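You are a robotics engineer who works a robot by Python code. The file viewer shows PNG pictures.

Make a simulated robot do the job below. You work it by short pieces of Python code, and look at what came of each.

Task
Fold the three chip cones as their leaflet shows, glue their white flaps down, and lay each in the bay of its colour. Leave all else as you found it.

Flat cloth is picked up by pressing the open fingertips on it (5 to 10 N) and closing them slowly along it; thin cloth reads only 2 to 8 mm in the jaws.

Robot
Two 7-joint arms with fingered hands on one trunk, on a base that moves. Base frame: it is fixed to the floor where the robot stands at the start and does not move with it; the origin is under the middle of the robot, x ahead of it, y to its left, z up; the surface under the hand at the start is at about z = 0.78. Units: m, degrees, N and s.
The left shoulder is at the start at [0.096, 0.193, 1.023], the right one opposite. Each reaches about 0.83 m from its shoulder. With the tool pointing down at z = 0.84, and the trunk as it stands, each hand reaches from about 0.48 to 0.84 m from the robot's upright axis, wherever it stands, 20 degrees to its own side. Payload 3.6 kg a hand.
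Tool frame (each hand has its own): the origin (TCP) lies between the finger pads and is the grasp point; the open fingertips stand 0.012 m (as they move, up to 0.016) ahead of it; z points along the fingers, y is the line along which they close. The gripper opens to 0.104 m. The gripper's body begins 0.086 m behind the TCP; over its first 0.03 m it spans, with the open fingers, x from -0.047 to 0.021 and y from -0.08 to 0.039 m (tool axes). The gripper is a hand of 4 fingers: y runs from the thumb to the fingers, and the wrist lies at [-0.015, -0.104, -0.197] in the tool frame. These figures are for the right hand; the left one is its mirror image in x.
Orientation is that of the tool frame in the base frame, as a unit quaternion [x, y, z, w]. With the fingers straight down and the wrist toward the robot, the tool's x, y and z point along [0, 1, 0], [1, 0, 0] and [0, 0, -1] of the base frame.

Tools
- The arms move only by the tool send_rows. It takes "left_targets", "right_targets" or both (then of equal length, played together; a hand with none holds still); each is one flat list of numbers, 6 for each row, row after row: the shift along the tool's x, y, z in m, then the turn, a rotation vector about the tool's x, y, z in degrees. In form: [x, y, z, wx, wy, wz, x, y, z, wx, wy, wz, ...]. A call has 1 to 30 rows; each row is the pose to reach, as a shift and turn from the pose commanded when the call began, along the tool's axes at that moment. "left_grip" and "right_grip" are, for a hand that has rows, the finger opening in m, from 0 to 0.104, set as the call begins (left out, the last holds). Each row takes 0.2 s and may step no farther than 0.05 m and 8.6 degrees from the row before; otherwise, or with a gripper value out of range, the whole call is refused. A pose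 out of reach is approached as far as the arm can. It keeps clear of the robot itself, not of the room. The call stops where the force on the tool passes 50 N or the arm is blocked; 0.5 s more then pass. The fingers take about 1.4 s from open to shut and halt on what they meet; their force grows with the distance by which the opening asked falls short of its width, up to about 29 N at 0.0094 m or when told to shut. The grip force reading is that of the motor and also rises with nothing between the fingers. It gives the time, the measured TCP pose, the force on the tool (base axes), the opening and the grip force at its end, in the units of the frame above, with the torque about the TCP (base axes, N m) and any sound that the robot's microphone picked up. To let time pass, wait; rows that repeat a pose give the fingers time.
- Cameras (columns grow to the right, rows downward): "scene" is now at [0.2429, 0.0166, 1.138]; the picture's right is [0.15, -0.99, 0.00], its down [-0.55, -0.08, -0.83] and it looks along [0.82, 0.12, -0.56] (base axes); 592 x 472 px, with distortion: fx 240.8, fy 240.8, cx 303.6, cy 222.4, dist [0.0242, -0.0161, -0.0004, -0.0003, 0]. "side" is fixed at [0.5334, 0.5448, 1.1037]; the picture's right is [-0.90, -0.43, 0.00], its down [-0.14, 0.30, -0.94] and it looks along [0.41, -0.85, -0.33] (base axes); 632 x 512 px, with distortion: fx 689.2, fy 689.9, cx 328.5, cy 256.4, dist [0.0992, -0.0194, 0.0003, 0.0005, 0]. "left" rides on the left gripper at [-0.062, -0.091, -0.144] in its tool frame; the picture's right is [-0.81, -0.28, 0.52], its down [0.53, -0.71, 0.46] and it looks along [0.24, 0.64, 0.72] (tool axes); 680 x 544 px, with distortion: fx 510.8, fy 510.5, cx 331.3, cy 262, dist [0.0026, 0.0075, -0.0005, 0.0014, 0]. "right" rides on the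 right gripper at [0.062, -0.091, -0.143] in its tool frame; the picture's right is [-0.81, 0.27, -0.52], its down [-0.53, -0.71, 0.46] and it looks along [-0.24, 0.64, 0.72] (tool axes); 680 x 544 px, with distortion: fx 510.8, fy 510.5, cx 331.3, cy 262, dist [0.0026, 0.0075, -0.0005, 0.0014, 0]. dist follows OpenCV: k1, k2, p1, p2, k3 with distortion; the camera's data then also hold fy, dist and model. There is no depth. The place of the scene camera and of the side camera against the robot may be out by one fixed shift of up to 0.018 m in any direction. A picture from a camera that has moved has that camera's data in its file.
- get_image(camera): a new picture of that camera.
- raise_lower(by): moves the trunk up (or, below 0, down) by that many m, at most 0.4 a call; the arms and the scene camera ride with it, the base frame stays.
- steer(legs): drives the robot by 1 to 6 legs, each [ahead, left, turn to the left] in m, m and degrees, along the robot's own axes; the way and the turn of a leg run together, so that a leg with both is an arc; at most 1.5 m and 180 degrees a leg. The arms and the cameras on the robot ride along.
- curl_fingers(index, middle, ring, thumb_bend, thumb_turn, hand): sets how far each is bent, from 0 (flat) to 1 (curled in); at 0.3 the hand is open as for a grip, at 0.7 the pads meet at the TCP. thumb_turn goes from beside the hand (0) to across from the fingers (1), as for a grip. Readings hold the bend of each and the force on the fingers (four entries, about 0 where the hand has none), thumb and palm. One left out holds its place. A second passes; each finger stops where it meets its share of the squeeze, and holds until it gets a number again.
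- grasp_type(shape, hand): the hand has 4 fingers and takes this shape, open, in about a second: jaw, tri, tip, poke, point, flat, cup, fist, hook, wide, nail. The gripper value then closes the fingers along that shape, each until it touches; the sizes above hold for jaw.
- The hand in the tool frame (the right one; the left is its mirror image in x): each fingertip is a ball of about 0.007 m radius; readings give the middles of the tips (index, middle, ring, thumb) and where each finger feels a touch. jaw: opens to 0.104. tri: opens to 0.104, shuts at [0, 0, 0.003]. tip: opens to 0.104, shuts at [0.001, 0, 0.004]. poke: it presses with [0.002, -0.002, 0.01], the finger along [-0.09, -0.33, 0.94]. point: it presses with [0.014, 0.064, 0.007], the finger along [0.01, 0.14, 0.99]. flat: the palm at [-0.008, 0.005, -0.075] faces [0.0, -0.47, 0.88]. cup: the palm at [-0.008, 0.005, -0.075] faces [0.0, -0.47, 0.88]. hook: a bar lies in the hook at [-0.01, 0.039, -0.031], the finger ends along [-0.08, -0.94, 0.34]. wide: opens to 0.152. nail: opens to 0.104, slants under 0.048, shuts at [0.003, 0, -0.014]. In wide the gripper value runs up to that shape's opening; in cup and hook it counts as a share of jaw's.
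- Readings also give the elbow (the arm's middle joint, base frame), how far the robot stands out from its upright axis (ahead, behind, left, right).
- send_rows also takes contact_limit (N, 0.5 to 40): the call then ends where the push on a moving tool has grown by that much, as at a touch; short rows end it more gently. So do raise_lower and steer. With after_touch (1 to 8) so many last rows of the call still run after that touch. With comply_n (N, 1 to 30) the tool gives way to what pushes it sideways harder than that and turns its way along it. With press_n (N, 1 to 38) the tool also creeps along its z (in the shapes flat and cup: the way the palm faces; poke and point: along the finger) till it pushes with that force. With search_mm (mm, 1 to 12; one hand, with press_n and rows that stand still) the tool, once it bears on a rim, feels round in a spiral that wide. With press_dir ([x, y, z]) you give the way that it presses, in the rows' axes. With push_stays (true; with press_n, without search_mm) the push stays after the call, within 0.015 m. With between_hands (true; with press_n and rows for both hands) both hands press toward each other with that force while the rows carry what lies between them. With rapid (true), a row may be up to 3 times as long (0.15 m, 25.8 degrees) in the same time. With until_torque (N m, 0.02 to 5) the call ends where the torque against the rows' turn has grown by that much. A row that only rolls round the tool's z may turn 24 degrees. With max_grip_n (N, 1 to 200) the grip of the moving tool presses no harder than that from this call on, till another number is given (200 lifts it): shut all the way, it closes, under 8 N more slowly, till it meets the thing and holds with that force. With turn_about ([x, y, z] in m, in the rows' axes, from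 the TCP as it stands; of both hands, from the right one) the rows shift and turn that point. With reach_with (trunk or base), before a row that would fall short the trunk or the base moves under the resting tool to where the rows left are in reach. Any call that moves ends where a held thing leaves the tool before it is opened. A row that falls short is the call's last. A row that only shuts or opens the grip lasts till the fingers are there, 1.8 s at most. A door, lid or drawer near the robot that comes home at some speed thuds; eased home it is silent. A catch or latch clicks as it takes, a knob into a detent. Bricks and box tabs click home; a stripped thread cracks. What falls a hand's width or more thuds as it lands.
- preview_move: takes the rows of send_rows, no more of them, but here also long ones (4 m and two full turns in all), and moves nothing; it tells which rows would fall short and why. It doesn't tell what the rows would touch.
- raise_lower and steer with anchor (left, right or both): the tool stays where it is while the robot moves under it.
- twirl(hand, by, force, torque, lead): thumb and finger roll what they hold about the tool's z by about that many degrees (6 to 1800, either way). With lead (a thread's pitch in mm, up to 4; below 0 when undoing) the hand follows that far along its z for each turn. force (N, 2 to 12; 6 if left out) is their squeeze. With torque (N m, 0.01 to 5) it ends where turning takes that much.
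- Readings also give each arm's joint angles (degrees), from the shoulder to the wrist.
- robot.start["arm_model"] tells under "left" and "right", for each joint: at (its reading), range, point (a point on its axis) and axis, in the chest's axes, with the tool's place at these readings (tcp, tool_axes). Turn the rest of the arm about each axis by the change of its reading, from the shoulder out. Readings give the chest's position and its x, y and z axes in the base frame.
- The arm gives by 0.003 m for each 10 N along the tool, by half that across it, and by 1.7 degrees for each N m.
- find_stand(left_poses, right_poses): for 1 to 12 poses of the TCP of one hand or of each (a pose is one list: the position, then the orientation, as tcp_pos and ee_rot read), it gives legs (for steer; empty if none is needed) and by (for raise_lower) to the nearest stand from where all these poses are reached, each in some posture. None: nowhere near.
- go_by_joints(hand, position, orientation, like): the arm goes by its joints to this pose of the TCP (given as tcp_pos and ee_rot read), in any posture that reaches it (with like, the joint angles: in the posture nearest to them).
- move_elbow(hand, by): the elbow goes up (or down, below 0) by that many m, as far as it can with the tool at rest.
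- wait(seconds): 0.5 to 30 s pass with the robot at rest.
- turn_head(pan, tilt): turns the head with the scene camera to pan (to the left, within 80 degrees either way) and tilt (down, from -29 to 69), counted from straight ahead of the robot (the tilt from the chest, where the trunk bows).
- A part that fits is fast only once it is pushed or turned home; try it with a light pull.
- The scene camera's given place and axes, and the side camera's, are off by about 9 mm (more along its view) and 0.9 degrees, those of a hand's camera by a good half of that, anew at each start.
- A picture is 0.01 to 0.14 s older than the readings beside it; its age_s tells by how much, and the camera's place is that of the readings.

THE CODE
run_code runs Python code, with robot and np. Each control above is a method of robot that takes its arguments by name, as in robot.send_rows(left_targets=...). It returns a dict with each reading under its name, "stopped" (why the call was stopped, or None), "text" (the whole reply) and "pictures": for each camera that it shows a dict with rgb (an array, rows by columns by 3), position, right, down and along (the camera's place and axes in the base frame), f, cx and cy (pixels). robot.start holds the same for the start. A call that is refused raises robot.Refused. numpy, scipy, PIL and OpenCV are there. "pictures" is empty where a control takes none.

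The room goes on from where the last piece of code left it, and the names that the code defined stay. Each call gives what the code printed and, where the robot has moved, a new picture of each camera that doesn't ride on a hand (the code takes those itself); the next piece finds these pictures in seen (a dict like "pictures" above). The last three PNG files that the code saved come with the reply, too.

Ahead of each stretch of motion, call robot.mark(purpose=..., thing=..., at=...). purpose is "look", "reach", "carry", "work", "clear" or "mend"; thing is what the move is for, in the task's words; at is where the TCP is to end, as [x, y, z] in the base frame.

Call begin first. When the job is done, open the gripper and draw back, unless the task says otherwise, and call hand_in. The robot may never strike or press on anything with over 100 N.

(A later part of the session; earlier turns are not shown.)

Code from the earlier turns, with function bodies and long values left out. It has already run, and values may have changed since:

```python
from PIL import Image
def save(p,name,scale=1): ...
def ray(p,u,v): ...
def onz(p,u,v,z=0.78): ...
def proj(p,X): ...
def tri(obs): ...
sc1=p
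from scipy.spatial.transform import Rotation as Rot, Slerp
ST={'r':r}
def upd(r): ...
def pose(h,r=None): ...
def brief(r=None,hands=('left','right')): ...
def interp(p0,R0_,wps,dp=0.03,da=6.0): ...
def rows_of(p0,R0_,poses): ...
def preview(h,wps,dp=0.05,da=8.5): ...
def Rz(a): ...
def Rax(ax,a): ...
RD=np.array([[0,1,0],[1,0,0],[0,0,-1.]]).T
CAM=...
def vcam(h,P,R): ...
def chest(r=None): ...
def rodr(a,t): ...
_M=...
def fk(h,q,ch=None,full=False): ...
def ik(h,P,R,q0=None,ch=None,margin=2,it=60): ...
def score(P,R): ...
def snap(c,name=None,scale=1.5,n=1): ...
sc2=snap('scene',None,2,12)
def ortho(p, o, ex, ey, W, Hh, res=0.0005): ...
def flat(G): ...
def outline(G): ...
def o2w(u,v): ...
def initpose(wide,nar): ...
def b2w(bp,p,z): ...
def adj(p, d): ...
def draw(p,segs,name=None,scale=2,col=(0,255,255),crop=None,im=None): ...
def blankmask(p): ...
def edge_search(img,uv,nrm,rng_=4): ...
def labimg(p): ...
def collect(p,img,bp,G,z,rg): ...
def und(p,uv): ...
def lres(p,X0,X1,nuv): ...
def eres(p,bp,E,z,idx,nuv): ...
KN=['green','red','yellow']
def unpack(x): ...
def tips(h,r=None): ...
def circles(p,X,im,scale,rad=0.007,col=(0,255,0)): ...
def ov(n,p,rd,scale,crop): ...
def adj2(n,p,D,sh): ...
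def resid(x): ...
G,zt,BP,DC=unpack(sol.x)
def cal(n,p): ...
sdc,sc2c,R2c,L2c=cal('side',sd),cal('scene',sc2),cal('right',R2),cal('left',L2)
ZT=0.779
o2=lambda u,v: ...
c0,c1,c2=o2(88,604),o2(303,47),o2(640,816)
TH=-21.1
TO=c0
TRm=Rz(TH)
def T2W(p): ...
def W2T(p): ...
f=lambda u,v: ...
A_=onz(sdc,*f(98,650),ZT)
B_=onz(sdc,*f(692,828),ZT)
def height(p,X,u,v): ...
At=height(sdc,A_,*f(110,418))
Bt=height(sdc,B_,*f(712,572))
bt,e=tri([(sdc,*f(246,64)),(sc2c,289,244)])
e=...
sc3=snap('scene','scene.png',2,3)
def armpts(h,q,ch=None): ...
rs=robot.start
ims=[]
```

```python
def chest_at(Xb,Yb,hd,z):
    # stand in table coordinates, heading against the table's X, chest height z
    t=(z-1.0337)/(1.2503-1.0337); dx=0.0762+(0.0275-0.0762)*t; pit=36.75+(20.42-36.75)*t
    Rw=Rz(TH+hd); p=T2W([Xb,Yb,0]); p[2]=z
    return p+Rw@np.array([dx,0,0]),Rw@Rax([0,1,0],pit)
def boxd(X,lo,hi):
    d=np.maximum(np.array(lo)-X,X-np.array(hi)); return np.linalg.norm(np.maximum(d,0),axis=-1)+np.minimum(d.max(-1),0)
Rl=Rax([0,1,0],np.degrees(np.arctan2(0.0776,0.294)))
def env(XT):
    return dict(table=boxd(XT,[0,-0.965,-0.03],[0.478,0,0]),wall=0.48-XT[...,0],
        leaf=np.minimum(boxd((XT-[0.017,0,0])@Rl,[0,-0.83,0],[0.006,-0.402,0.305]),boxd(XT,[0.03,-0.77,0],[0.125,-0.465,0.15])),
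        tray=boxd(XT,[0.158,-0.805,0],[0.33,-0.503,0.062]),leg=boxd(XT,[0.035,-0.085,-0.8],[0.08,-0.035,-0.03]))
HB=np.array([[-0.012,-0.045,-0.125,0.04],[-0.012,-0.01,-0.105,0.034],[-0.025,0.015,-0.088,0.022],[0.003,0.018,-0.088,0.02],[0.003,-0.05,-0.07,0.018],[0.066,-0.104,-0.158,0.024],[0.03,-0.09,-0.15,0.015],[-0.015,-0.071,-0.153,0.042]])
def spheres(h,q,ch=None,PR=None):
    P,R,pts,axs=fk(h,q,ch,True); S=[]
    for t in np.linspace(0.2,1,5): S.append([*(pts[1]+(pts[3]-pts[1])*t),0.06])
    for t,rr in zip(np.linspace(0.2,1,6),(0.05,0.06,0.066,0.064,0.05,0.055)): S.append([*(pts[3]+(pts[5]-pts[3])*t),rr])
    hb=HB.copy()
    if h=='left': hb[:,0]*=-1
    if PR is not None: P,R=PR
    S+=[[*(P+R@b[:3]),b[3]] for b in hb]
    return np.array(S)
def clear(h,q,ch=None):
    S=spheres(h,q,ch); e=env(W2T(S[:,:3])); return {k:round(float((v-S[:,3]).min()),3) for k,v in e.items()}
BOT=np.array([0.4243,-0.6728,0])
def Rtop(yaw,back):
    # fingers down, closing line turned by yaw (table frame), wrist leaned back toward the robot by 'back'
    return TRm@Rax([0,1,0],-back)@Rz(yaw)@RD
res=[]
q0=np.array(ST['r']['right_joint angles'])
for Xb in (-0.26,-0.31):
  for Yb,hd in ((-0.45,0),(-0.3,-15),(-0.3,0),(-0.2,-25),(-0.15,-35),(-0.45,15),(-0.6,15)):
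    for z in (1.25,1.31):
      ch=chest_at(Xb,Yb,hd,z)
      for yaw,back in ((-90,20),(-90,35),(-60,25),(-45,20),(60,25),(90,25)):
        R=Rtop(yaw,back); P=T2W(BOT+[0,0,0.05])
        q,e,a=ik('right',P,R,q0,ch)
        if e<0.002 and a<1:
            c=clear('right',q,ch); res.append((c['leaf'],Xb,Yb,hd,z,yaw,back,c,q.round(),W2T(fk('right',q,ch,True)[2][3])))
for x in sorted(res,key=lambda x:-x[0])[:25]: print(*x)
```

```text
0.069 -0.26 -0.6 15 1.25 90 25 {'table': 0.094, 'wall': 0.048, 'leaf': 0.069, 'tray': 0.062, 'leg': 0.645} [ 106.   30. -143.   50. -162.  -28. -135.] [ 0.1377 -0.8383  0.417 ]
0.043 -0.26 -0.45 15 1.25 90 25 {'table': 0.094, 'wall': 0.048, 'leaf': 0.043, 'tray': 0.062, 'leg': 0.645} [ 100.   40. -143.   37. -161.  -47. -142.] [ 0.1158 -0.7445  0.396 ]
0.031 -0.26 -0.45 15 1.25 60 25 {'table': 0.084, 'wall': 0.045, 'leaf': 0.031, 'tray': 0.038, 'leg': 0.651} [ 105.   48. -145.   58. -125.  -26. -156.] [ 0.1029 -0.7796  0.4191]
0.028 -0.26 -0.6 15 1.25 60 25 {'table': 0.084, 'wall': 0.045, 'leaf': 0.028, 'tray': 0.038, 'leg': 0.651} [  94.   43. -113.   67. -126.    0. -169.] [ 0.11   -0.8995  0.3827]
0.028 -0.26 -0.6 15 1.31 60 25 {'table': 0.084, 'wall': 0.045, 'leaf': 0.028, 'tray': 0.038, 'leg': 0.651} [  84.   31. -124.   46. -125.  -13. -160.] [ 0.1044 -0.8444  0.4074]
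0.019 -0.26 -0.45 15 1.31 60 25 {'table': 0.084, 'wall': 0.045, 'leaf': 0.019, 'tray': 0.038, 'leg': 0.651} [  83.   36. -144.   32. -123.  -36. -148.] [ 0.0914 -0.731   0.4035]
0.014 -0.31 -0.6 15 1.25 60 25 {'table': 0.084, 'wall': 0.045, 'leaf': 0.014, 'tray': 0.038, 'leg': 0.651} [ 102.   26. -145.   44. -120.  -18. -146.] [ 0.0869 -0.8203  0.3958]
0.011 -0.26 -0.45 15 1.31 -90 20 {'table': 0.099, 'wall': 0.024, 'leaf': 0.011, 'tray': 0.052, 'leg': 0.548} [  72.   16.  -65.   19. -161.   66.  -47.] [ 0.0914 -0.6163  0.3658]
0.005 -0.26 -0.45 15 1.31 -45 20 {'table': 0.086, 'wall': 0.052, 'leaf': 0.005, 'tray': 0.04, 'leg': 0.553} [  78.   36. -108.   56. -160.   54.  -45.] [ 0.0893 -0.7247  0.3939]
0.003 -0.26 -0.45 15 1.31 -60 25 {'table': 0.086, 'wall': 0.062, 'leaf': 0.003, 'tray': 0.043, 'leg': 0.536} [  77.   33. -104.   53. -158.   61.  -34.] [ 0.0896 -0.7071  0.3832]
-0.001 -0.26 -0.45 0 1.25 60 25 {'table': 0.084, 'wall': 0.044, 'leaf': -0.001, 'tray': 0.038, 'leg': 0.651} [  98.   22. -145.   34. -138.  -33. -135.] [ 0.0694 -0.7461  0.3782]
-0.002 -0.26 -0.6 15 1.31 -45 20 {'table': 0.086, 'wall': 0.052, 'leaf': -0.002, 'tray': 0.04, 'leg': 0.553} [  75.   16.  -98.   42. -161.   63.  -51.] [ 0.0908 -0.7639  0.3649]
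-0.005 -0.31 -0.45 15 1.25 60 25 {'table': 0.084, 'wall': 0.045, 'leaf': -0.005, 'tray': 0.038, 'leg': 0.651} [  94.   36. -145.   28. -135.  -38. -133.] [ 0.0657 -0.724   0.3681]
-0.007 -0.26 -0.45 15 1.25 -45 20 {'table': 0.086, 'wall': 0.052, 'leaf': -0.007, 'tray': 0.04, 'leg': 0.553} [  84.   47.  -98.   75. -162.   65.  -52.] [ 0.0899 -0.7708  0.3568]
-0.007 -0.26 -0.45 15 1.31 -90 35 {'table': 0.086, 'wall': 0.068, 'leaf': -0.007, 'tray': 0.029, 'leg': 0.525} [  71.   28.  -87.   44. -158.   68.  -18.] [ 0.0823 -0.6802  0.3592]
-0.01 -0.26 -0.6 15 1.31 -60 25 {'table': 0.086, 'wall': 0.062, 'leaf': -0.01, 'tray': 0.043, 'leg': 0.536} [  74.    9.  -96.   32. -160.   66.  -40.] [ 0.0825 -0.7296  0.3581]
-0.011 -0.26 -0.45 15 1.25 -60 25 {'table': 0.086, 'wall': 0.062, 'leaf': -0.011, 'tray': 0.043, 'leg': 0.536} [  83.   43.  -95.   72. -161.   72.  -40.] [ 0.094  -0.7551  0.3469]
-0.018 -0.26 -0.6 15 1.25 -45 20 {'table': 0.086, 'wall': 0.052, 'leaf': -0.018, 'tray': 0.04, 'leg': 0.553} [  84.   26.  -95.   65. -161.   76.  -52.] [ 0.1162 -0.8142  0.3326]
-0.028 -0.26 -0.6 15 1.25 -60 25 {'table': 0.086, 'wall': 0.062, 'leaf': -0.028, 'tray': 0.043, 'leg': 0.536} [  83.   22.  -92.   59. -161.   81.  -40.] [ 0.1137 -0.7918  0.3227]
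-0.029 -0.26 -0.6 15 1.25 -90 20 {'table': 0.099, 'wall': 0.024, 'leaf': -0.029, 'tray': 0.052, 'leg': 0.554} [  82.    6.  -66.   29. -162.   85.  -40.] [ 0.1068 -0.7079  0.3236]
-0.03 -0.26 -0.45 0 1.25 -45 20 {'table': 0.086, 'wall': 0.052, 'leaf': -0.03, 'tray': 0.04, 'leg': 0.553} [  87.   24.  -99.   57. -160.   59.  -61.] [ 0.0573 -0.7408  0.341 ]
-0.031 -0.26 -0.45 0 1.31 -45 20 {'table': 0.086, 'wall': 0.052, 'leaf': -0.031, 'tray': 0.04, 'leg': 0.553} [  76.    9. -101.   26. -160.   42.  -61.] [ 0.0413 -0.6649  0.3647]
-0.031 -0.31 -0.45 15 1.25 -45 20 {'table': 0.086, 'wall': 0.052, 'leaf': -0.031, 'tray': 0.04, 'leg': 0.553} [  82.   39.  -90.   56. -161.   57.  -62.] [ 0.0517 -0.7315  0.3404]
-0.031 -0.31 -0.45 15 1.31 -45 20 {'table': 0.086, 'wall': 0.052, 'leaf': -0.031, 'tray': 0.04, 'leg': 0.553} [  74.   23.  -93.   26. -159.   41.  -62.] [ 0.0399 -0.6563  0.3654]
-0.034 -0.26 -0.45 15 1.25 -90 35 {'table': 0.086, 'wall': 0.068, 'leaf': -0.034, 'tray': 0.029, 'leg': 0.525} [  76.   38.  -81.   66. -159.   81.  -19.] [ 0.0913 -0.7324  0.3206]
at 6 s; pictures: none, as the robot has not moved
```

```python
WR={'right':np.array([-0.0149,-0.1044,-0.1972]),'left':np.array([0.0149,-0.1044,-0.1972])}
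def arm_geo(h,P,R,ch,sw):
    # elbow place for swivel sw (0 = elbow lowest, positive = outward)
    cp,cR=ch; S=cp+cR@_M[h]['pt'][1]; Wp=P+R@WR[h]; d=Wp-S; L=np.linalg.norm(d); a,b=0.3134,0.2896
    if L>a+b-0.004 or L<0.19: return None
    u=d/L; x=(a*a-b*b+L*L)/(2*L); rr=np.sqrt(a*a-x*x)
    dn=np.array([0,0,-1.]);dn=dn-u*(dn@u);dn/=np.linalg.norm(dn); out=np.cross(u,dn)*(1 if h=='left' else -1)
    return S,S+u*x+rr*(dn*np.cos(np.radians(sw))+out*np.sin(np.radians(sw))),Wp
def swivel(h,r=None):
    r=r or ST['r']; P,R=pose(h,r); ch=chest(r); E=np.array(r[h+'_elbow'])
    sw=np.arange(-90,180); g=[arm_geo(h,P,R,ch,s) for s in sw]
    return None if g[0] is None else int(sw[np.argmin([np.linalg.norm(x[1]-E) for x in g])])
print([swivel(h,rd) for rd in (robot.start,ST['r']) for h in ('left','right')])
def geo_spheres(h,P,R,g):
    S,E,Wp=g; hb=HB.copy()
    if h=='left': hb[:,0]*=-1
    return np.array([[*(S+(E-S)*t),0.06] for t in np.linspace(0.2,1,5)]+[[*(E+(Wp-E)*t),rr] for t,rr in zip(np.linspace(0.2,1,6),(0.05,0.06,0.066,0.064,0.05,0.055))]+[[*(P+R@b[:3]),b[3]] for b in hb])
def j6(h,R,g):
    f=g[2]-g[1]; return np.degrees(np.arccos(f@R@np.array([0,0.602,0.799])/np.linalg.norm(f)))
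def gclear(h,P,R,ch,sw):
    g=arm_geo(h,P,R,ch,sw)
    if g is None: return -1,180
    S=geo_spheres(h,P,R,g); e=env(W2T(S[:,:3])); return min((v-S[:,3]).min() for v in e.values()),j6(h,R,g)
def Rside(h,yaw,pitch):
    # index finger up, fingers along yaw (table frame), pitched down
    x=np.array([0,0,1.])*(1 if h=='right' else -1); z=np.array([1.,0,0]); R=np.array([x,np.cross(z,x),z]).T
    return TRm@Rz(yaw)@Rax([0,1,0],pitch)@R
res=[]
P=T2W(BOT+[0,0,0.045])
for Xb in (-0.26,-0.32):
  for Yb in (-0.3,-0.4,-0.5,-0.6):
   for hd in (0,-15,-30,-45):
    for z in (1.1,1.18,1.25):
      ch=chest_at(Xb,Yb,hd,z)
      for yaw in (-80,-65,-50):
        for pitch in (30,45,60):
          R=Rside('left',yaw,pitch); c=[gclear('left',P,R,ch,s) for s in (50,70,90,110)]
          res.append((round(min(x[0] for x in c[:3]),3),Xb,Yb,hd,z,yaw,pitch,np.round(c,3).tolist()))
for x in sorted(res,key=lambda x:-x[0])[:15]: print(*x)
```

```text
[45, 58, 42, 66]
code16:20: RuntimeWarning: invalid value encountered in arccos
  f=g[2]-g[1]; return np.degrees(np.arccos(f@R@np.array([0,0.602,0.799])/np.linalg.norm(f)))
0.037 -0.26 -0.3 -45 1.1 -65 60 [[0.037, 74.873], [0.037, 72.311], [0.037, 67.531], [0.037, 60.888]]
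0.028 -0.26 -0.3 -30 1.1 -80 45 [[0.028, 44.533], [0.028, 41.871], [0.028, 37.914], [0.028, 32.822]]
0.028 -0.26 -0.3 -45 1.1 -80 45 [[0.028, 52.87], [0.028, 49.708], [0.028, 45.16], [0.028, 39.476]]
0.028 -0.26 -0.3 -45 1.18 -80 45 [[0.028, 38.21], [0.028, 36.722], [0.028, 34.232], [0.028, 30.865]]
0.028 -0.26 -0.4 -15 1.1 -80 45 [[0.028, 42.582], [0.028, 38.875], [0.028, 34.034], [0.028, 28.26]]
0.028 -0.26 -0.4 -30 1.1 -80 45 [[0.028, 50.678], [0.028, 46.548], [0.028, 41.323], [0.028, 35.333]]
0.028 -0.26 -0.4 -30 1.18 -80 45 [[0.028, 36.031], [0.028, 33.628], [0.028, 30.556], [0.028, 27.038]]
0.028 -0.26 -0.4 -45 1.1 -80 45 [[0.028, 55.037], [0.028, 50.527], [0.028, 45.185], [0.028, 39.461]]
0.028 -0.26 -0.4 -45 1.18 -80 45 [[0.028, 41.539], [0.028, 39.145], [0.028, 36.382], [0.028, 33.539]]
0.028 -0.26 -0.4 -45 1.25 -80 45 [[0.028, 27.928], [0.028, 27.229], [0.028, 26.488], [0.028, 25.794]]
0.028 -0.32 -0.3 -45 1.1 -80 45 [[0.028, 42.572], [0.028, 39.134], [0.028, 34.53], [0.028, 28.946]]
0.028 -0.32 -0.4 -45 1.1 -80 45 [[0.028, 47.048], [0.028, 41.828], [0.028, 35.756], [0.028, 29.252]]
0.025 -0.26 -0.3 -30 1.1 -80 60 [[0.025, 54.286], [0.025, 51.775], [0.025, 47.987], [0.025, 43.172]]
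0.025 -0.26 -0.3 -45 1.1 -80 60 [[0.025, 65.589], [0.025, 61.72], [0.025, 55.929], [0.025, 48.534]]
0.025 -0.26 -0.3 -45 1.18 -80 60 [[0.025, 50.607], [0.025, 48.266], [0.025, 44.469], [0.025, 39.402]]
at 6 s; pictures: none, as the robot has not moved
```

```python
res=[]
qL=np.array(ST['r']['left_joint angles'])
for Xb in (-0.26,-0.30):
  for Yb in (-0.32,-0.4,-0.48):
   for hd in (-15,-30,-45):
    for z in (1.15,1.25):
      ch=chest_at(Xb,Yb,hd,z); o=[]
      for P,R in [(T2W(BOT+[0,0,0.048]),Rtop(-80,20)),(T2W([0.245,-0.555,0.045]),Rtop(-90,0)),(T2W([0.245,-0.75,0.045]),Rtop(-90,0))]:
          c=[gclear('left',P,R,ch,s) for s in (45,65,85)]; q,e,a=ik('left',P,R,qL,ch)
          o.append(([round(float(x[0]),3) for x in c],q.round().astype(int).tolist(),round(e,3)))
      res.append((min(o[0][0]),Xb,Yb,hd,z,o))
for x in sorted(res,key=lambda x:-x[0])[:14]: print(*x)
```

```text
0.038 -0.26 -0.32 -45 1.15 [([0.038, 0.038, 0.038], [85, 25, -42, 54, 47, -51, -27], np.float64(0.0)), ([0.035, 0.035, 0.035], [58, 44, -28, 103, 62, -72, -14], np.float64(0.0)), ([-0.001, 0.012, 0.016], [84, 15, -43, 61, 54, -66, -19], np.float64(0.0))]
0.015 -0.26 -0.4 -45 1.15 [([0.015, 0.027, 0.033], [75, 38, -37, 73, 49, -55, -25], np.float64(0.0)), ([0.035, 0.035, 0.035], [43, 55, -16, 112, 70, -68, -18], np.float64(0.0)), ([-0.008, -0.0, 0.004], [74, 28, -39, 83, 56, -70, -14], np.float64(0.0))]
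0.01 -0.26 -0.4 -30 1.15 [([0.01, 0.023, 0.028], [88, 16, -47, 53, 51, -51, -34], np.float64(0.0)), ([0.035, 0.035, 0.035], [64, 36, -34, 101, 65, -75, -23], np.float64(0.0)), ([-0.019, -0.006, -0.002], [84, 7, -48, 64, 57, -68, -23], np.float64(0.0))]
0.002 -0.3 -0.32 -45 1.15 [([0.002, 0.008, 0.01], [93, 20, -40, 33, 54, -46, -43], np.float64(0.0)), ([0.035, 0.035, 0.035], [62, 43, -27, 94, 66, -72, -21], np.float64(0.0)), ([-0.024, -0.011, -0.009], [89, 13, -41, 48, 58, -64, -29], np.float64(0.0))]
-0.003 -0.26 -0.4 -45 1.25 [([-0.003, 0.017, 0.036], [68, 29, -42, 49, 55, -38, -38], np.float64(0.0)), ([0.035, 0.035, 0.035], [36, 49, -26, 97, 67, -56, -28], np.float64(0.0)), ([-0.025, -0.005, 0.023], [65, 22, -43, 63, 58, -56, -27], np.float64(0.0))]
-0.006 -0.3 -0.4 -45 1.15 [([-0.006, 0.01, 0.015], [80, 35, -36, 59, 54, -53, -36], np.float64(0.0)), ([0.035, 0.035, 0.035], [48, 54, -17, 103, 73, -69, -25], np.float64(0.0)), ([-0.031, -0.015, -0.01], [77, 27, -37, 73, 59, -69, -22], np.float64(0.0))]
-0.008 -0.26 -0.48 -30 1.15 [([-0.008, 0.007, 0.011], [80, 29, -43, 70, 53, -55, -34], np.float64(0.0)), ([0.035, 0.035, 0.035], [53, 47, -25, 109, 72, -74, -28], np.float64(0.0)), ([-0.034, -0.012, -0.009], [76, 20, -44, 84, 58, -72, -20], np.float64(0.0))]
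-0.024 -0.26 -0.48 -15 1.15 [([-0.024, -0.015, -0.011], [91, 5, -51, 46, 58, -51, -46], np.float64(0.0)), ([0.035, 0.035, 0.035], [69, 29, -40, 96, 68, -79, -33], np.float64(0.0)), ([-0.033, -0.027, -0.024], [84, 0, -53, 65, 60, -70, -29], np.float64(0.0))]
-0.025 -0.26 -0.48 -45 1.15 [([-0.025, -0.01, -0.002], [64, 50, -29, 85, 55, -55, -27], np.float64(0.0)), ([0.035, 0.035, 0.035], [17, 63, 6, 118, 79, -63, -26], np.float64(0.0)), ([-0.041, -0.033, -0.025], [63, 39, -32, 98, 60, -72, -14], np.float64(0.0))]
-0.028 -0.3 -0.4 -30 1.15 [([-0.028, -0.022, -0.02], [96, 8, -44, 28, 59, -46, -52], np.float64(0.0)), ([0.035, 0.035, 0.035], [68, 35, -34, 92, 67, -75, -30], np.float64(0.0)), ([-0.039, -0.027, -0.023], [88, 5, -46, 51, 60, -66, -32], np.float64(0.0))]
-0.029 -0.26 -0.48 -30 1.25 [([-0.029, -0.008, 0.014], [73, 20, -47, 44, 62, -39, -52], np.float64(0.0)), ([0.024, 0.035, 0.035], [44, 42, -32, 92, 70, -62, -40], np.float64(0.0)), ([-0.046, -0.023, 0.011], [66, 15, -48, 64, 60, -58, -33], np.float64(0.0))]
-0.03 -0.26 -0.48 -45 1.25 [([-0.03, -0.003, 0.027], [57, 42, -37, 65, 58, -40, -37], np.float64(0.0)), ([0.022, 0.035, 0.035], [18, 57, -13, 102, 75, -52, -36], np.float64(0.0)), ([-0.042, -0.022, 0.019], [54, 34, -38, 81, 59, -58, -24], np.float64(0.0))]
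-0.032 -0.3 -0.48 -45 1.15 [([-0.032, -0.011, -0.004], [69, 47, -30, 73, 60, -54, -37], np.float64(0.0)), ([0.033, 0.035, 0.035], [26, 63, 1, 108, 82, -65, -32], np.float64(0.0)), ([-0.053, -0.029, -0.021], [67, 38, -31, 89, 63, -72, -21], np.float64(0.0))]
-0.033 -0.3 -0.48 -30 1.15 [([-0.033, -0.02, -0.015], [85, 24, -41, 54, 58, -53, -45], np.float64(0.0)), ([0.035, 0.035, 0.035], [58, 45, -26, 99, 74, -76, -34], np.float64(0.0)), ([-0.041, -0.033, -0.029], [80, 19, -43, 73, 61, -71, -28], np.float64(0.0))]
at 6 s; pictures: none, as the robot has not moved
```

```python
def stand(r=None):
    r=r or ST['r']; x,y,hd=r['robot x, y, heading']; p=W2T([x,y,0]); return np.array([p[0],p[1],hd-TH])
def leg_to(Xb,Yb,hd):
    s=stand(); th=np.radians(hd-s[2]); d=(Rz(-s[2])@np.array([Xb-s[0],Yb-s[1],0]))[:2]
    if abs(th)>1e-3:
        V=np.array([[np.sin(th),-(1-np.cos(th))],[1-np.cos(th),np.sin(th)]])/th; d=np.linalg.solve(V,d)
    return [float(d[0]),float(d[1]),float(np.degrees(th))]
def W(x): return [round(float(v),4) for v in x]
lg=leg_to(-0.26,-0.31,-50); print(lg)
robot.mark(purpose='reach',thing='glue bottle',at=W(T2W([0.28,-0.54,0.436])))
r=upd(robot.steer(legs=[lg])); brief(); print(stand(), W2T(r['left_tcp_pos']),W2T(r['right_tcp_pos']), r['stands out'])
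L3=snap('left','left.png',1.5,3)
```

```text
[0.31978019253229273, 0.21234259339287695, -71.2]
t 9.9 stopped: None
  left p [0.7667, -0.424, 1.2161] q [0.986, 0.165, 0.001, 0.0] F [0.7, -0.6, -0.2] open 0.1038 gf 0.1 ff [0.1, 0.0, 0.1, 0.1, 0.1, 0.0] J [91.1, 42.6, -26.2, 103.6, 54.4, -112.7, 30.9] elb [0.8153, -0.1528, 1.1912]
  right p [0.3135, -0.5916, 1.2096] q [0.986, 0.165, -0.001, 0.0] F [0.1, 0.2, 0.2] open 0.1037 gf 0.0 ff [0.0, 0.1, 0.1, 0.0, 0.1, 0.1] J [107.3, 50.0, -54.5, 103.0, -113.4, 97.8, -136.5] elb [0.0458, -0.397, 1.2502]
  > cut short: leg 1
[ -0.2728  -0.3068 -49.8   ] [ 0.2638 -0.5452  0.4371] [-0.0986 -0.8647  0.4306] [0.612, 0.26, 0.472, 0.494]
at 10 s; pictures: scene, side, left.png
```

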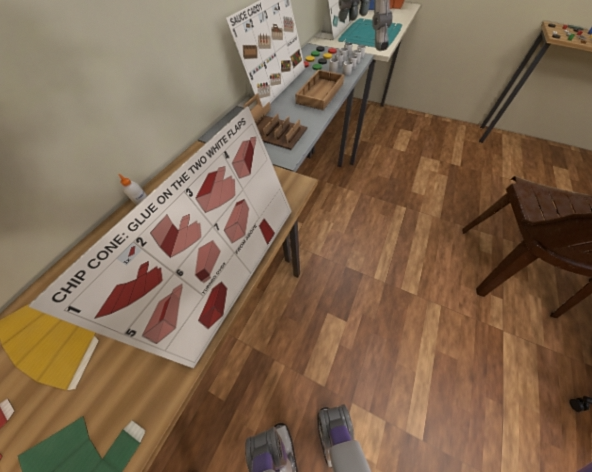

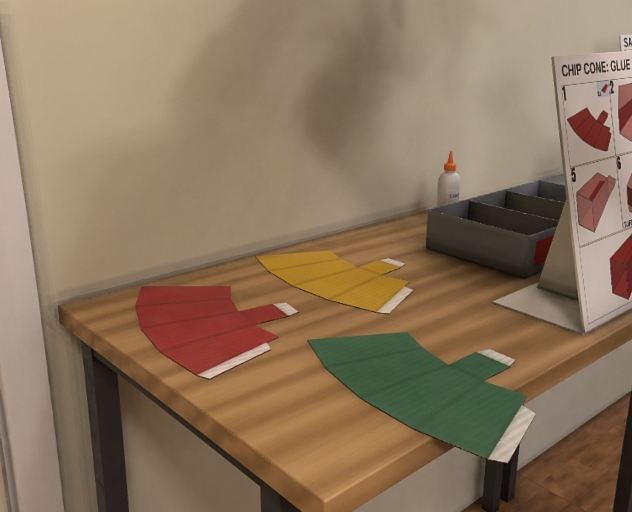

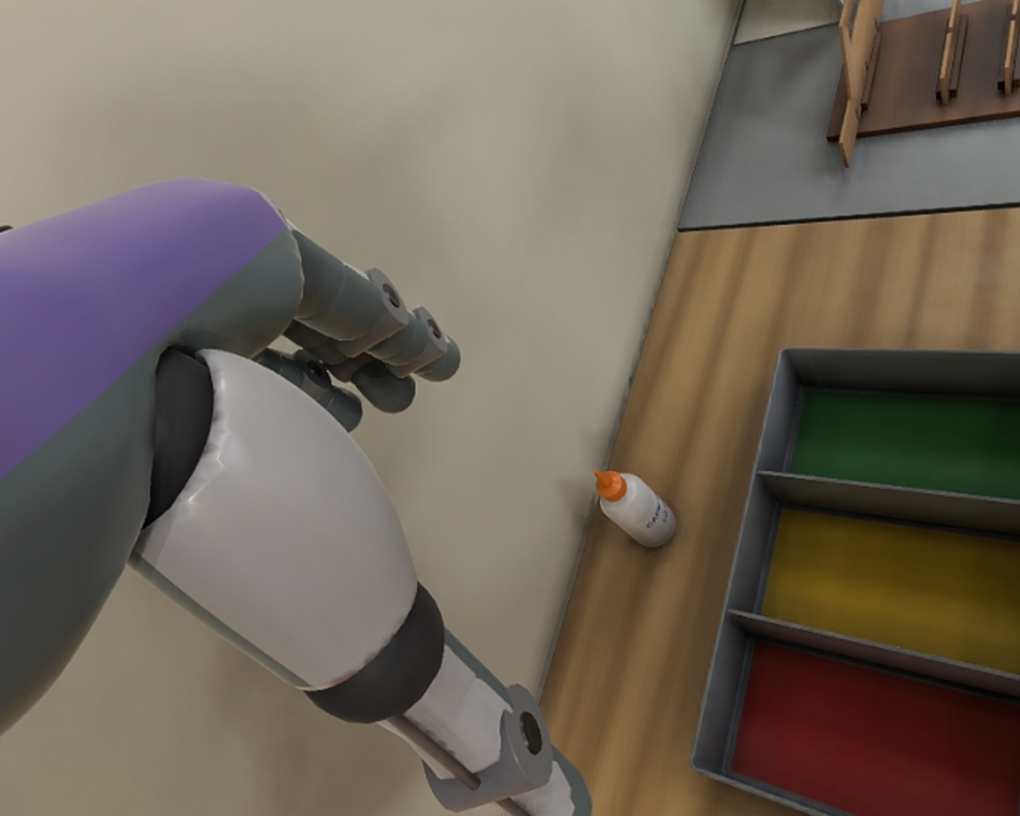

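```python
print(r['text'][:200]); print(r.keys())
L3c=cal('left',L3); sc4=cal('scene',snap('scene',None,1,3))
g_=lambda u,v:((u+.5)/1.5-.5,(v+.5)/1.5-.5)
bt,e=tri([(sdc,*f(246,64)),(sc2c,289,244),(L3c,*g_(596,472)),(sc4,119.5,175)]);print('bottle tip',W2T(bt),e)
for uv in [(780,349),(758,473),(728,612),(691,768),(1019,352),(1019,505),(1019,683),(810,815)]: print(uv,W2T(onz(L3c,*g_(*uv),ZT+0.061)))
for uv in [(679,231),(540,695),(1019,207)]: print(uv,W2T(onz(L3c,*g_(*uv),ZT)))
Image.fromarray(L3['rgb']).crop((380,300,470,380)).resize((900,800),Image.LANCZOS).save('a.png')
im=None
for k in KN: im=draw(sc4,[(b2w(BP[k],a,zt)[0],b2w(BP[k],b,zt)[0]) for a,b in outline(G)],'b.png',im=im)
```

```text
time_s: 9.9
left_tcp_pos: [0.7667, -0.424, 1.2161]
left_ee_rot: [0.986, 0.165, 0.001, 0.0]
left_wrist_force: [0.7, -0.6, -0.2]
left_wrist_torque: [-0.01, -0.04, 0.03]
left_opening: 0.1038
left_grasp_f
dict_keys(['stopped', 'text', 'time_s', 'left_tcp_pos', 'left_ee_rot', 'left_wrist_force', 'left_wrist_torque', 'left_opening', 'left_grasp_force', 'left_shape', 'left_bend', 'left_finger forces', 'left_fingertips', 'left_joint angles', 'left_elbow', 'right_tcp_pos', 'right_ee_rot', 'right_wrist_force', 'right_wrist_torque', 'right_opening', 'right_grasp_force', 'right_shape', 'right_bend', 'right_finger forces', 'right_fingertips', 'right_joint angles', 'right_elbow', 'trunk travel left (down, up)', 'robot x, y, heading', 'stands out', 'chest position', 'chest axes', 'head pan, tilt', 'cut short', 'pictures'])
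bottle tip [ 0.4231 -0.6726  0.1161] [np.float64(0.0008), np.float64(0.0008), np.float64(0.001), np.float64(0.0015)]
(780, 349) [ 0.3316 -0.8075  0.061 ]
(758, 473) [ 0.3278 -0.7059  0.061 ]
(728, 612) [ 0.3276 -0.6052  0.061 ]
(691, 768) [ 0.3296 -0.5054  0.061 ]
(1019, 352) [ 0.1822 -0.8093  0.061 ]
(1019, 505) [ 0.1746 -0.7056  0.061 ]
(1019, 683) [ 0.1675 -0.6039  0.061 ]
(810, 815) [ 0.2583 -0.504   0.061 ]
(679, 231) [ 0.4766 -0.9747  0.    ]
(540, 695) [ 0.4813 -0.5164  0.    ]
(1019, 207) [ 0.1954 -0.9736  0.    ]
at 10 s; pictures: a.png, b.png
```

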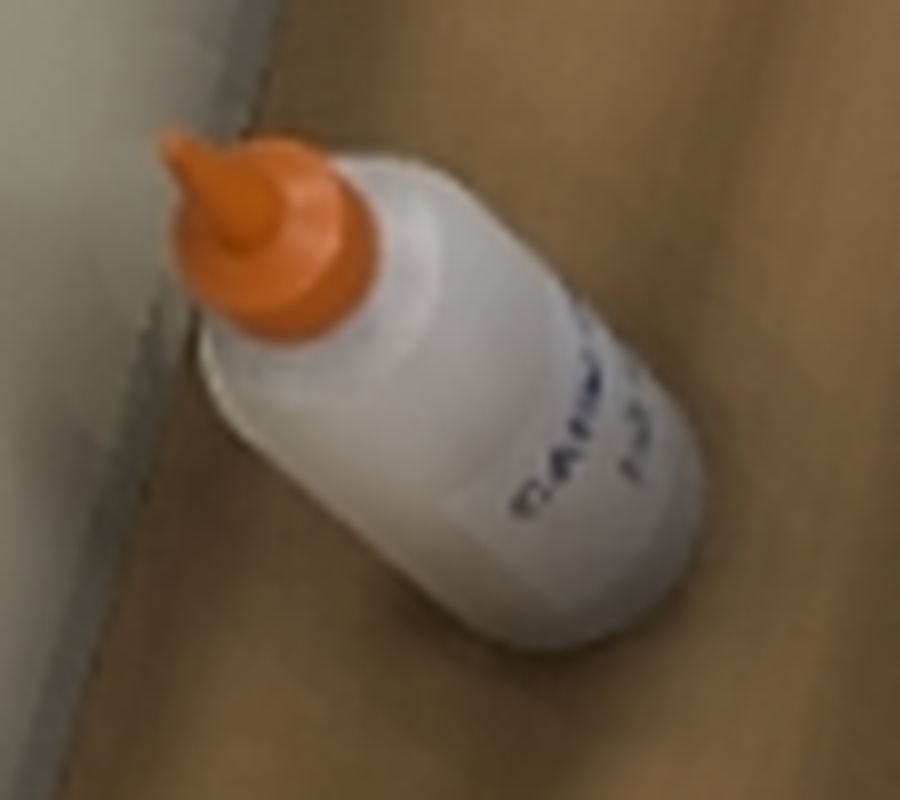

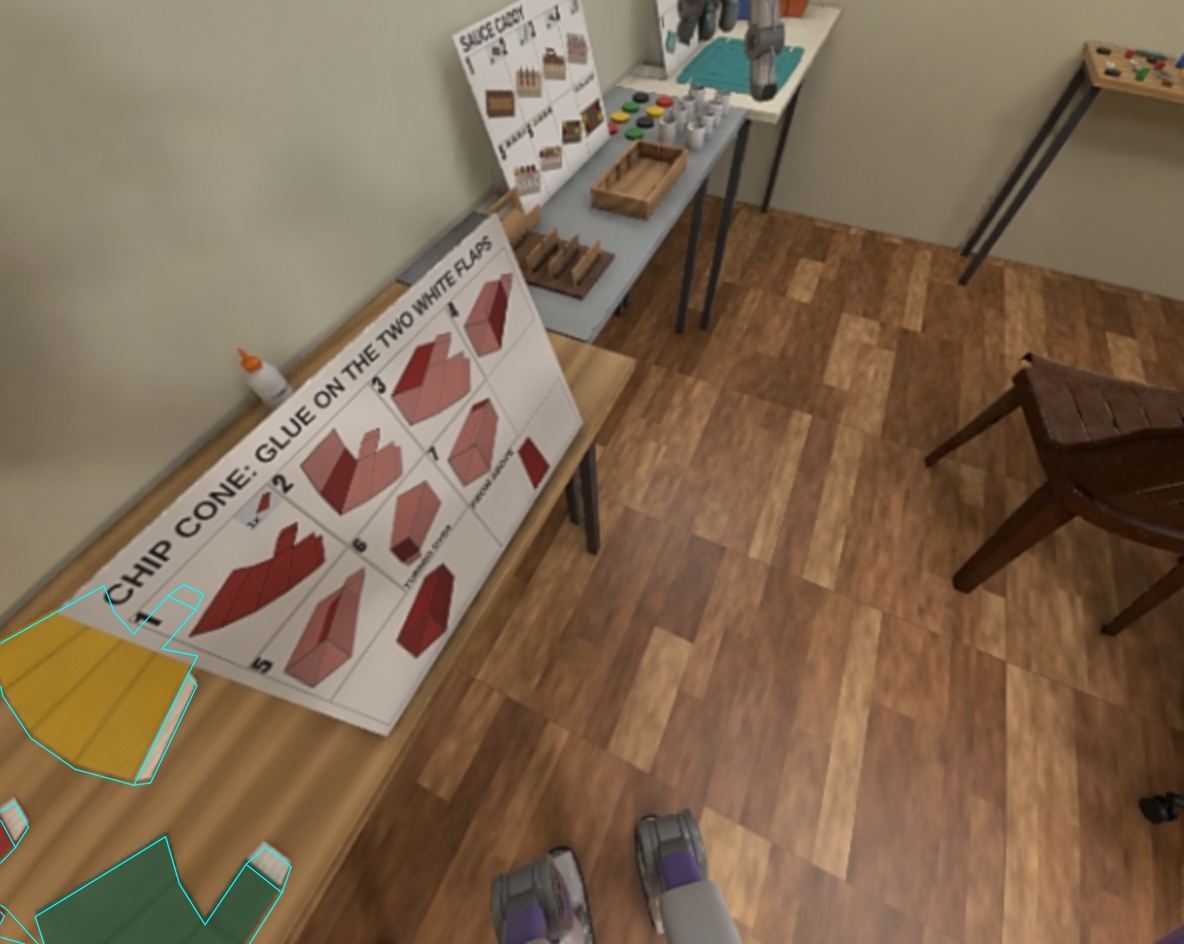

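```python
BOT=np.array([0.4231,-0.6726,0])
def smooth_path(p0,R0_,wps,dp=0.03,da=6.0,blend=0):
    ps=interp(p0,R0_,wps,dp,da)
    for _ in range(blend):
        al=[(p0,R0_)]+ps; ps=[((al[i-1][0]+2*al[i][0]+al[i+1][0])/4,Rot.from_matrix(np.array([al[i-1][1],al[i][1],al[i][1],al[i+1][1]])).mean().as_matrix()) for i in range(1,len(al)-1)]+[al[-1]]
    return ps
def send(left=None,right=None,lg=None,rg=None,quiet=False,**kw):
    # left/right: lists of absolute poses, one for each row
    n=max(len(left or []),len(right or [])); L={h:list(x)+[x[-1]]*(n-len(x)) for h,x in (('left',left),('right',right)) if x}
    k=int(np.ceil(n/30)); cuts=np.linspace(0,n,k+1).round().astype(int)
    for a,b in zip(cuts[:-1],cuts[1:]):
        args=dict(kw)
        for h,x in L.items(): args[h+'_targets']=rows_of(*pose(h),x[a:b])
        if a==0:
            if lg is not None: args['left_grip']=lg
            if rg is not None: args['right_grip']=rg
        r=upd(robot.send_rows(**args))
        if r['stopped']: break
    if not quiet: brief(r,tuple(L))
    return r
def go(h,wps,grip=None,dp=0.03,da=6.0,blend=0,**kw):
    ps=smooth_path(*pose(h),wps,dp,da,blend)
    return send(**{h:ps,h[0]+'g':grip},**kw)
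def mark(purpose,thing,at): robot.mark(purpose=purpose,thing=thing,at=W(at))
s=stand(); Rg=Rtop(-80,20)
Pg=T2W(BOT+[0,0,0.046])-Rg@np.array([0.0025,0,0.003])
for z in (1.25,1.2,1.16,1.12):
    ch=chest_at(*s,z)
    print(z,[[round(float(gclear('left',Pg+[0,0,dz],Rg,ch,sw)[0]),3) for sw in (20,40,60,80)] for dz in (0.12,0)],ik('left',Pg,Rg,None,ch)[0].round())
print(chest_at(*s,1.2503),chest())
```

```text
1.25 [[0.003, 0.033, 0.043, 0.043], [-1.0, -1.0, -1.0, -1.0]] [ 86.  12. -58.   4.  89. -27. -65.]
1.2 [[0.004, 0.03, 0.043, 0.043], [-0.004, 0.013, 0.024, 0.033]] [ 81.  24. -41.  40.  51. -42. -35.]
1.16 [[0.002, 0.029, 0.043, 0.043], [0.006, 0.027, 0.041, 0.043]] [ 83.  29. -40.  52.  47. -49. -28.]
1.12 [[0.005, 0.034, 0.043, 0.043], [0.011, 0.038, 0.043, 0.043]] [ 87.  32. -38.  61.  46. -56. -25.]
(array([ 0.3608, -0.0344,  1.2503]), array([[ 0.3067,  0.9449,  0.1142],
       [-0.8856,  0.3272, -0.3297],
       [-0.3489,  0.    ,  0.9372]])) (array([ 0.3612, -0.0392,  1.2511]), array([[ 0.3037,  0.9461,  0.1126],
       [-0.8868,  0.3239, -0.3296],
       [-0.3483,  0.0002,  0.9374]]))
at 10 s; pictures: none, as the robot has not moved
```

```python
mark('reach','glue bottle',Pg)
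upd(robot.raise_lower(by=-0.11)); upd(robot.grasp_type(shape='tri',hand='left'))
print(clear('left',ST['r']['left_joint angles']),clear('right',ST['r']['right_joint angles']),swivel('left'))
print(preview('left',[(Pg+[0,0,0.10],Rg),(Pg,Rg)])['text'])
r=go('left',[(Pg+[0,0,0.10],Rg)],grip=0.07,contact_limit=None) if False else go('left',[(Pg+[0,0,0.10],Rg)],grip=0.07)
print(clear('left',r['left_joint angles']),swivel('left'),r['left_fingertips'],r['left_bend'],r['chest position'])
L4=cal('left',snap('left','left.png',1.5,2))
```

```text
{'table': 0.238, 'wall': 0.164, 'leaf': 0.08, 'tray': 0.266, 'leg': 0.333} {'table': 0.394, 'wall': 0.543, 'leaf': 0.197, 'tray': 0.409, 'leg': 0.671} 43
every row is in reach
left fingertips at the last pose, as now bent (base frame): [[0.847, -0.655, 0.825], [0.863, -0.659, 0.831], [0.874, -0.59, 0.884], [0.878, -0.542, 0.822]]
t 15.2 stopped: None
  left p [0.8649, -0.6004, 0.9277] q [0.98, -0.097, 0.169, 0.049] F [0.6, -0.1, 0.1] open 0.0686 gf 0.1 ff [0.0, 0.0, 0.0, 0.0, 0.0, 0.0] J [96.0, 37.0, -43.5, 66.9, 51.8, -64.0, -20.0] elb [0.7997, -0.1973, 1.0374]
  > left joints allow a turn about the tool's z of: [40.0, -120.0]
{'table': 0.193, 'wall': 0.043, 'leaf': 0.05, 'tray': 0.141, 'leg': 0.325} 54 [[-0.0095, 0.042, 0.0042], [0.0085, 0.0418, 0.0038], [0.0246, -0.0063, -0.0556], [0.0003, -0.044, 0.0034]] [0.43, 0.43, 0.95, 0.45, 0.99] [0.3722, -0.0683, 1.1381]
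at 15 s; pictures: scene, side, left.png
```

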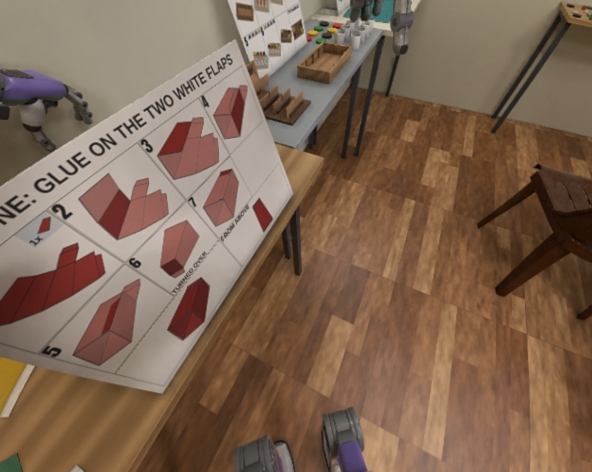

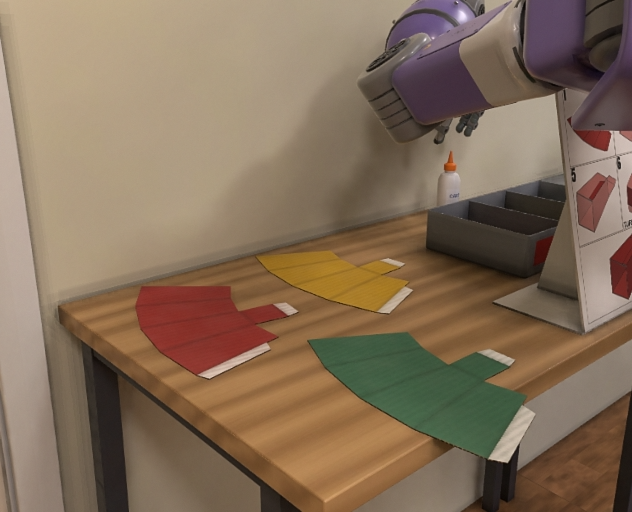

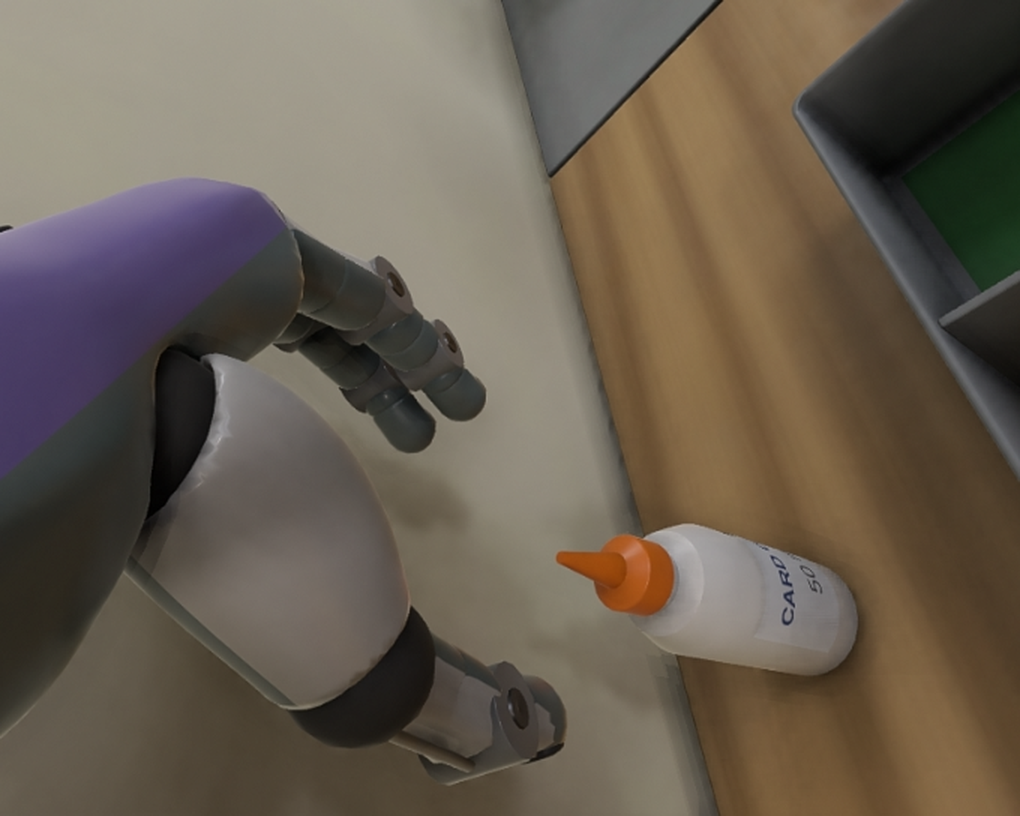

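```python
bt,e=tri([(sdc,*f(246,64)),(L4,*g_(558,557)),(L3c,*g_(596,472))]);print('bottle tip',W2T(bt),e)
TIPLOG=[]
def logtips(r=None):
    r=r or ST['r']
    for h in ('left','right'): TIPLOG.append((h,r[h+'_shape'],r[h+'_bend'],r[h+'_fingertips']))
logtips()
Pg=T2W(BOT+[0,0,0.046])-Rg@np.array([0.0,0,0.003])
mark('reach','glue bottle',Pg)
upd(robot.grasp_type(shape='jaw',hand='left'))
r=go('left',[(Pg+[0,0,0.02],Rg),(Pg,Rg,2)],grip=0.066,dp=0.02)
print(clear('left',r['left_joint angles']),swivel('left'),r['left_fingertips'],r['left_bend']); logtips()
L5=cal('left',snap('left','left.png',1.5,2))
```

```text
bottle tip [ 0.4232 -0.6737  0.1162] [np.float64(0.0013), np.float64(0.0028), np.float64(0.002)]
t 17.9 stopped: None
  left p [0.8688, -0.6007, 0.8281] q [0.98, -0.096, 0.167, 0.048] F [0.0, 0.0, -0.4] open 0.066 gf 0.1 ff [0.0, 0.0, 0.1, 0.0, 0.1, 0.0] J [87.3, 34.6, -43.7, 60.8, 49.8, -52.0, -22.9] elb [0.7879, -0.1916, 0.9961]
  > left joints allow a turn about the tool's z of: [30.0, -110.0]
{'table': 0.093, 'wall': 0.039, 'leaf': 0.051, 'tray': 0.059, 'leg': 0.298} 55 [[-0.0054, 0.0402, 0.0047], [0.0104, 0.04, 0.0041], [0.0275, 0.0417, 0.0], [0.0003, -0.0416, 0.003]] [0.45, 0.44, 0.44, 0.44, 0.99]
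at 18 s; pictures: scene, side, left.png
```

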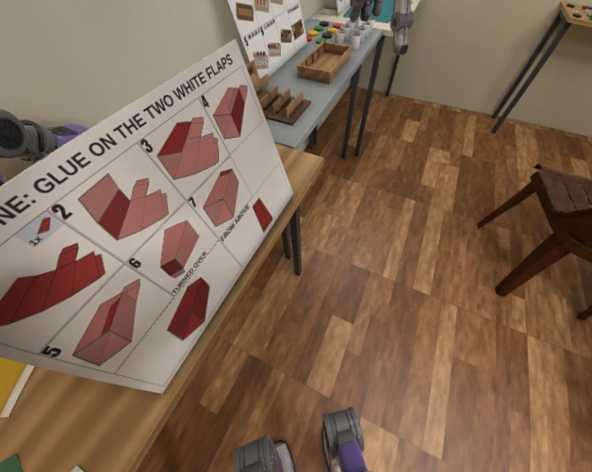

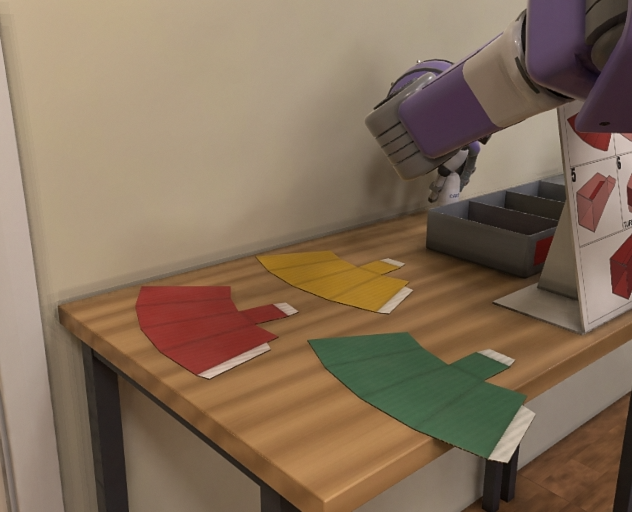

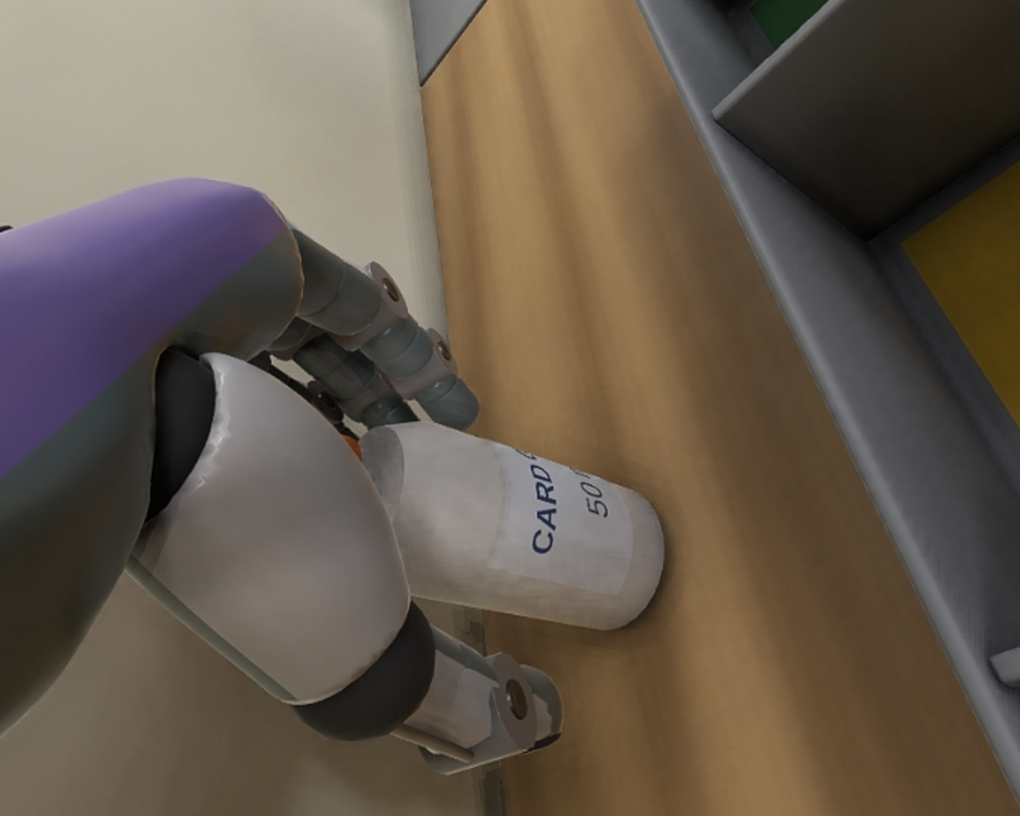

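```python
def hold(h,n=1,grip=None,**kw):
    a={h+'_targets':[0.0]*6*n}
    if grip is not None: a[h+'_grip']=grip
    r=upd(robot.send_rows(**a,**kw)); brief(r,(h,)); return r
r=hold('left',1,0.0,max_grip_n=5); print(r['left_fingertips'],r['left_bend']); logtips()
L5=cal('left',snap('left','left.png',1.2,1))
```

```text
t 19.8 stopped: None
  left p [0.87, -0.5992, 0.8291] q [0.98, -0.095, 0.168, 0.049] F [0.5, -0.9, -0.2] open 0.028 gf 3.3 ff [0.0, 1.2, 0.1, 0.0, 0.9, 0.0] J [87.3, 34.6, -43.7, 60.8, 49.8, -52.0, -22.8] elb [0.786, -0.1915, 0.9971]
  > left joints allow a turn about the tool's z of: [30.0, -110.0]
[[-0.0067, 0.0218, 0.0039], [0.0108, 0.0152, 0.0049], [0.028, 0.0152, -0.0001], [0.0003, -0.0294, 0.0034]] [0.58, 0.63, 0.64, 0.55, 1.0]
at 20 s; pictures: scene, side, left.png
```

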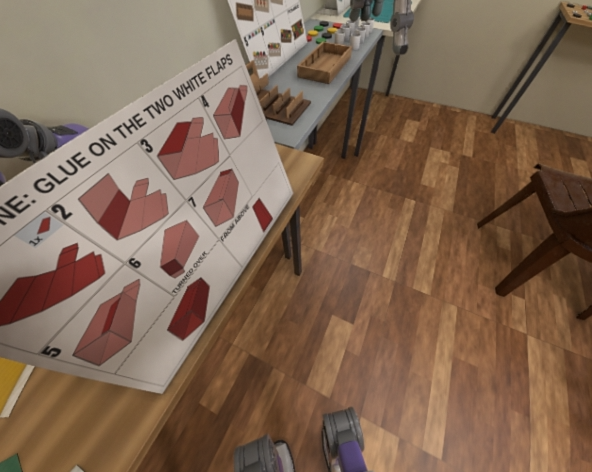

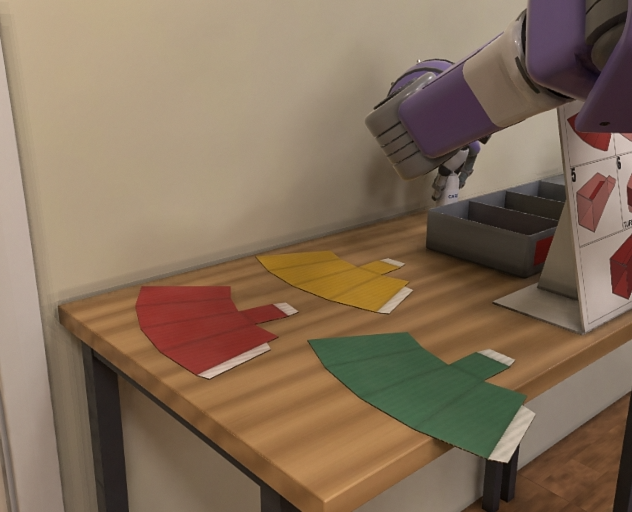

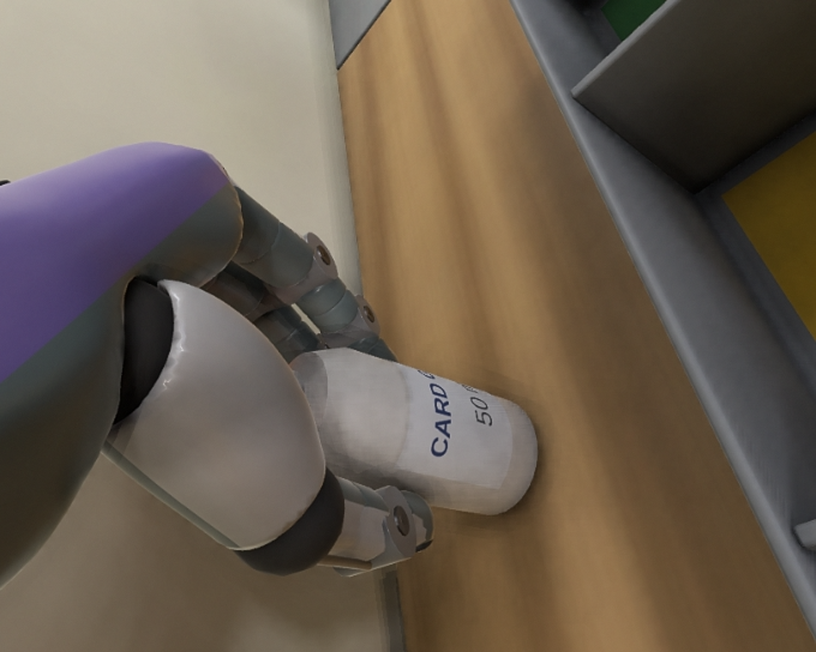

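```python
r=upd(robot.get_image(camera='left')); print(r['text'])
```

```text
taken
at 20 s; pictures: none, as the robot has not moved
```

```python
ST['r']=seen_r=None
r=upd(robot.wait(seconds=0.5)); brief(r,('left',)); print(r['left_fingertips'],r['left_bend'])
L5=cal('left',snap('left','left.png',1.2,1))
```

```text
t 20.3 stopped: None
  left p [0.87, -0.5991, 0.8288] q [0.98, -0.096, 0.167, 0.048] F [0.8, 0.3, -0.3] open 0.0286 gf 3.4 ff [2.7, 0.8, 0.1, 0.0, 3.5, 0.0] J [87.3, 34.6, -43.7, 60.8, 49.8, -52.0, -22.9] elb [0.786, -0.1915, 0.9971]
[[-0.0058, 0.0206, 0.0039], [0.0112, 0.0157, 0.0039], [0.0284, 0.0121, 0.0008], [0.0001, -0.0274, 0.0029]] [0.59, 0.63, 0.66, 0.56, 1.0]
at 20 s; pictures: scene, side, left.png
```

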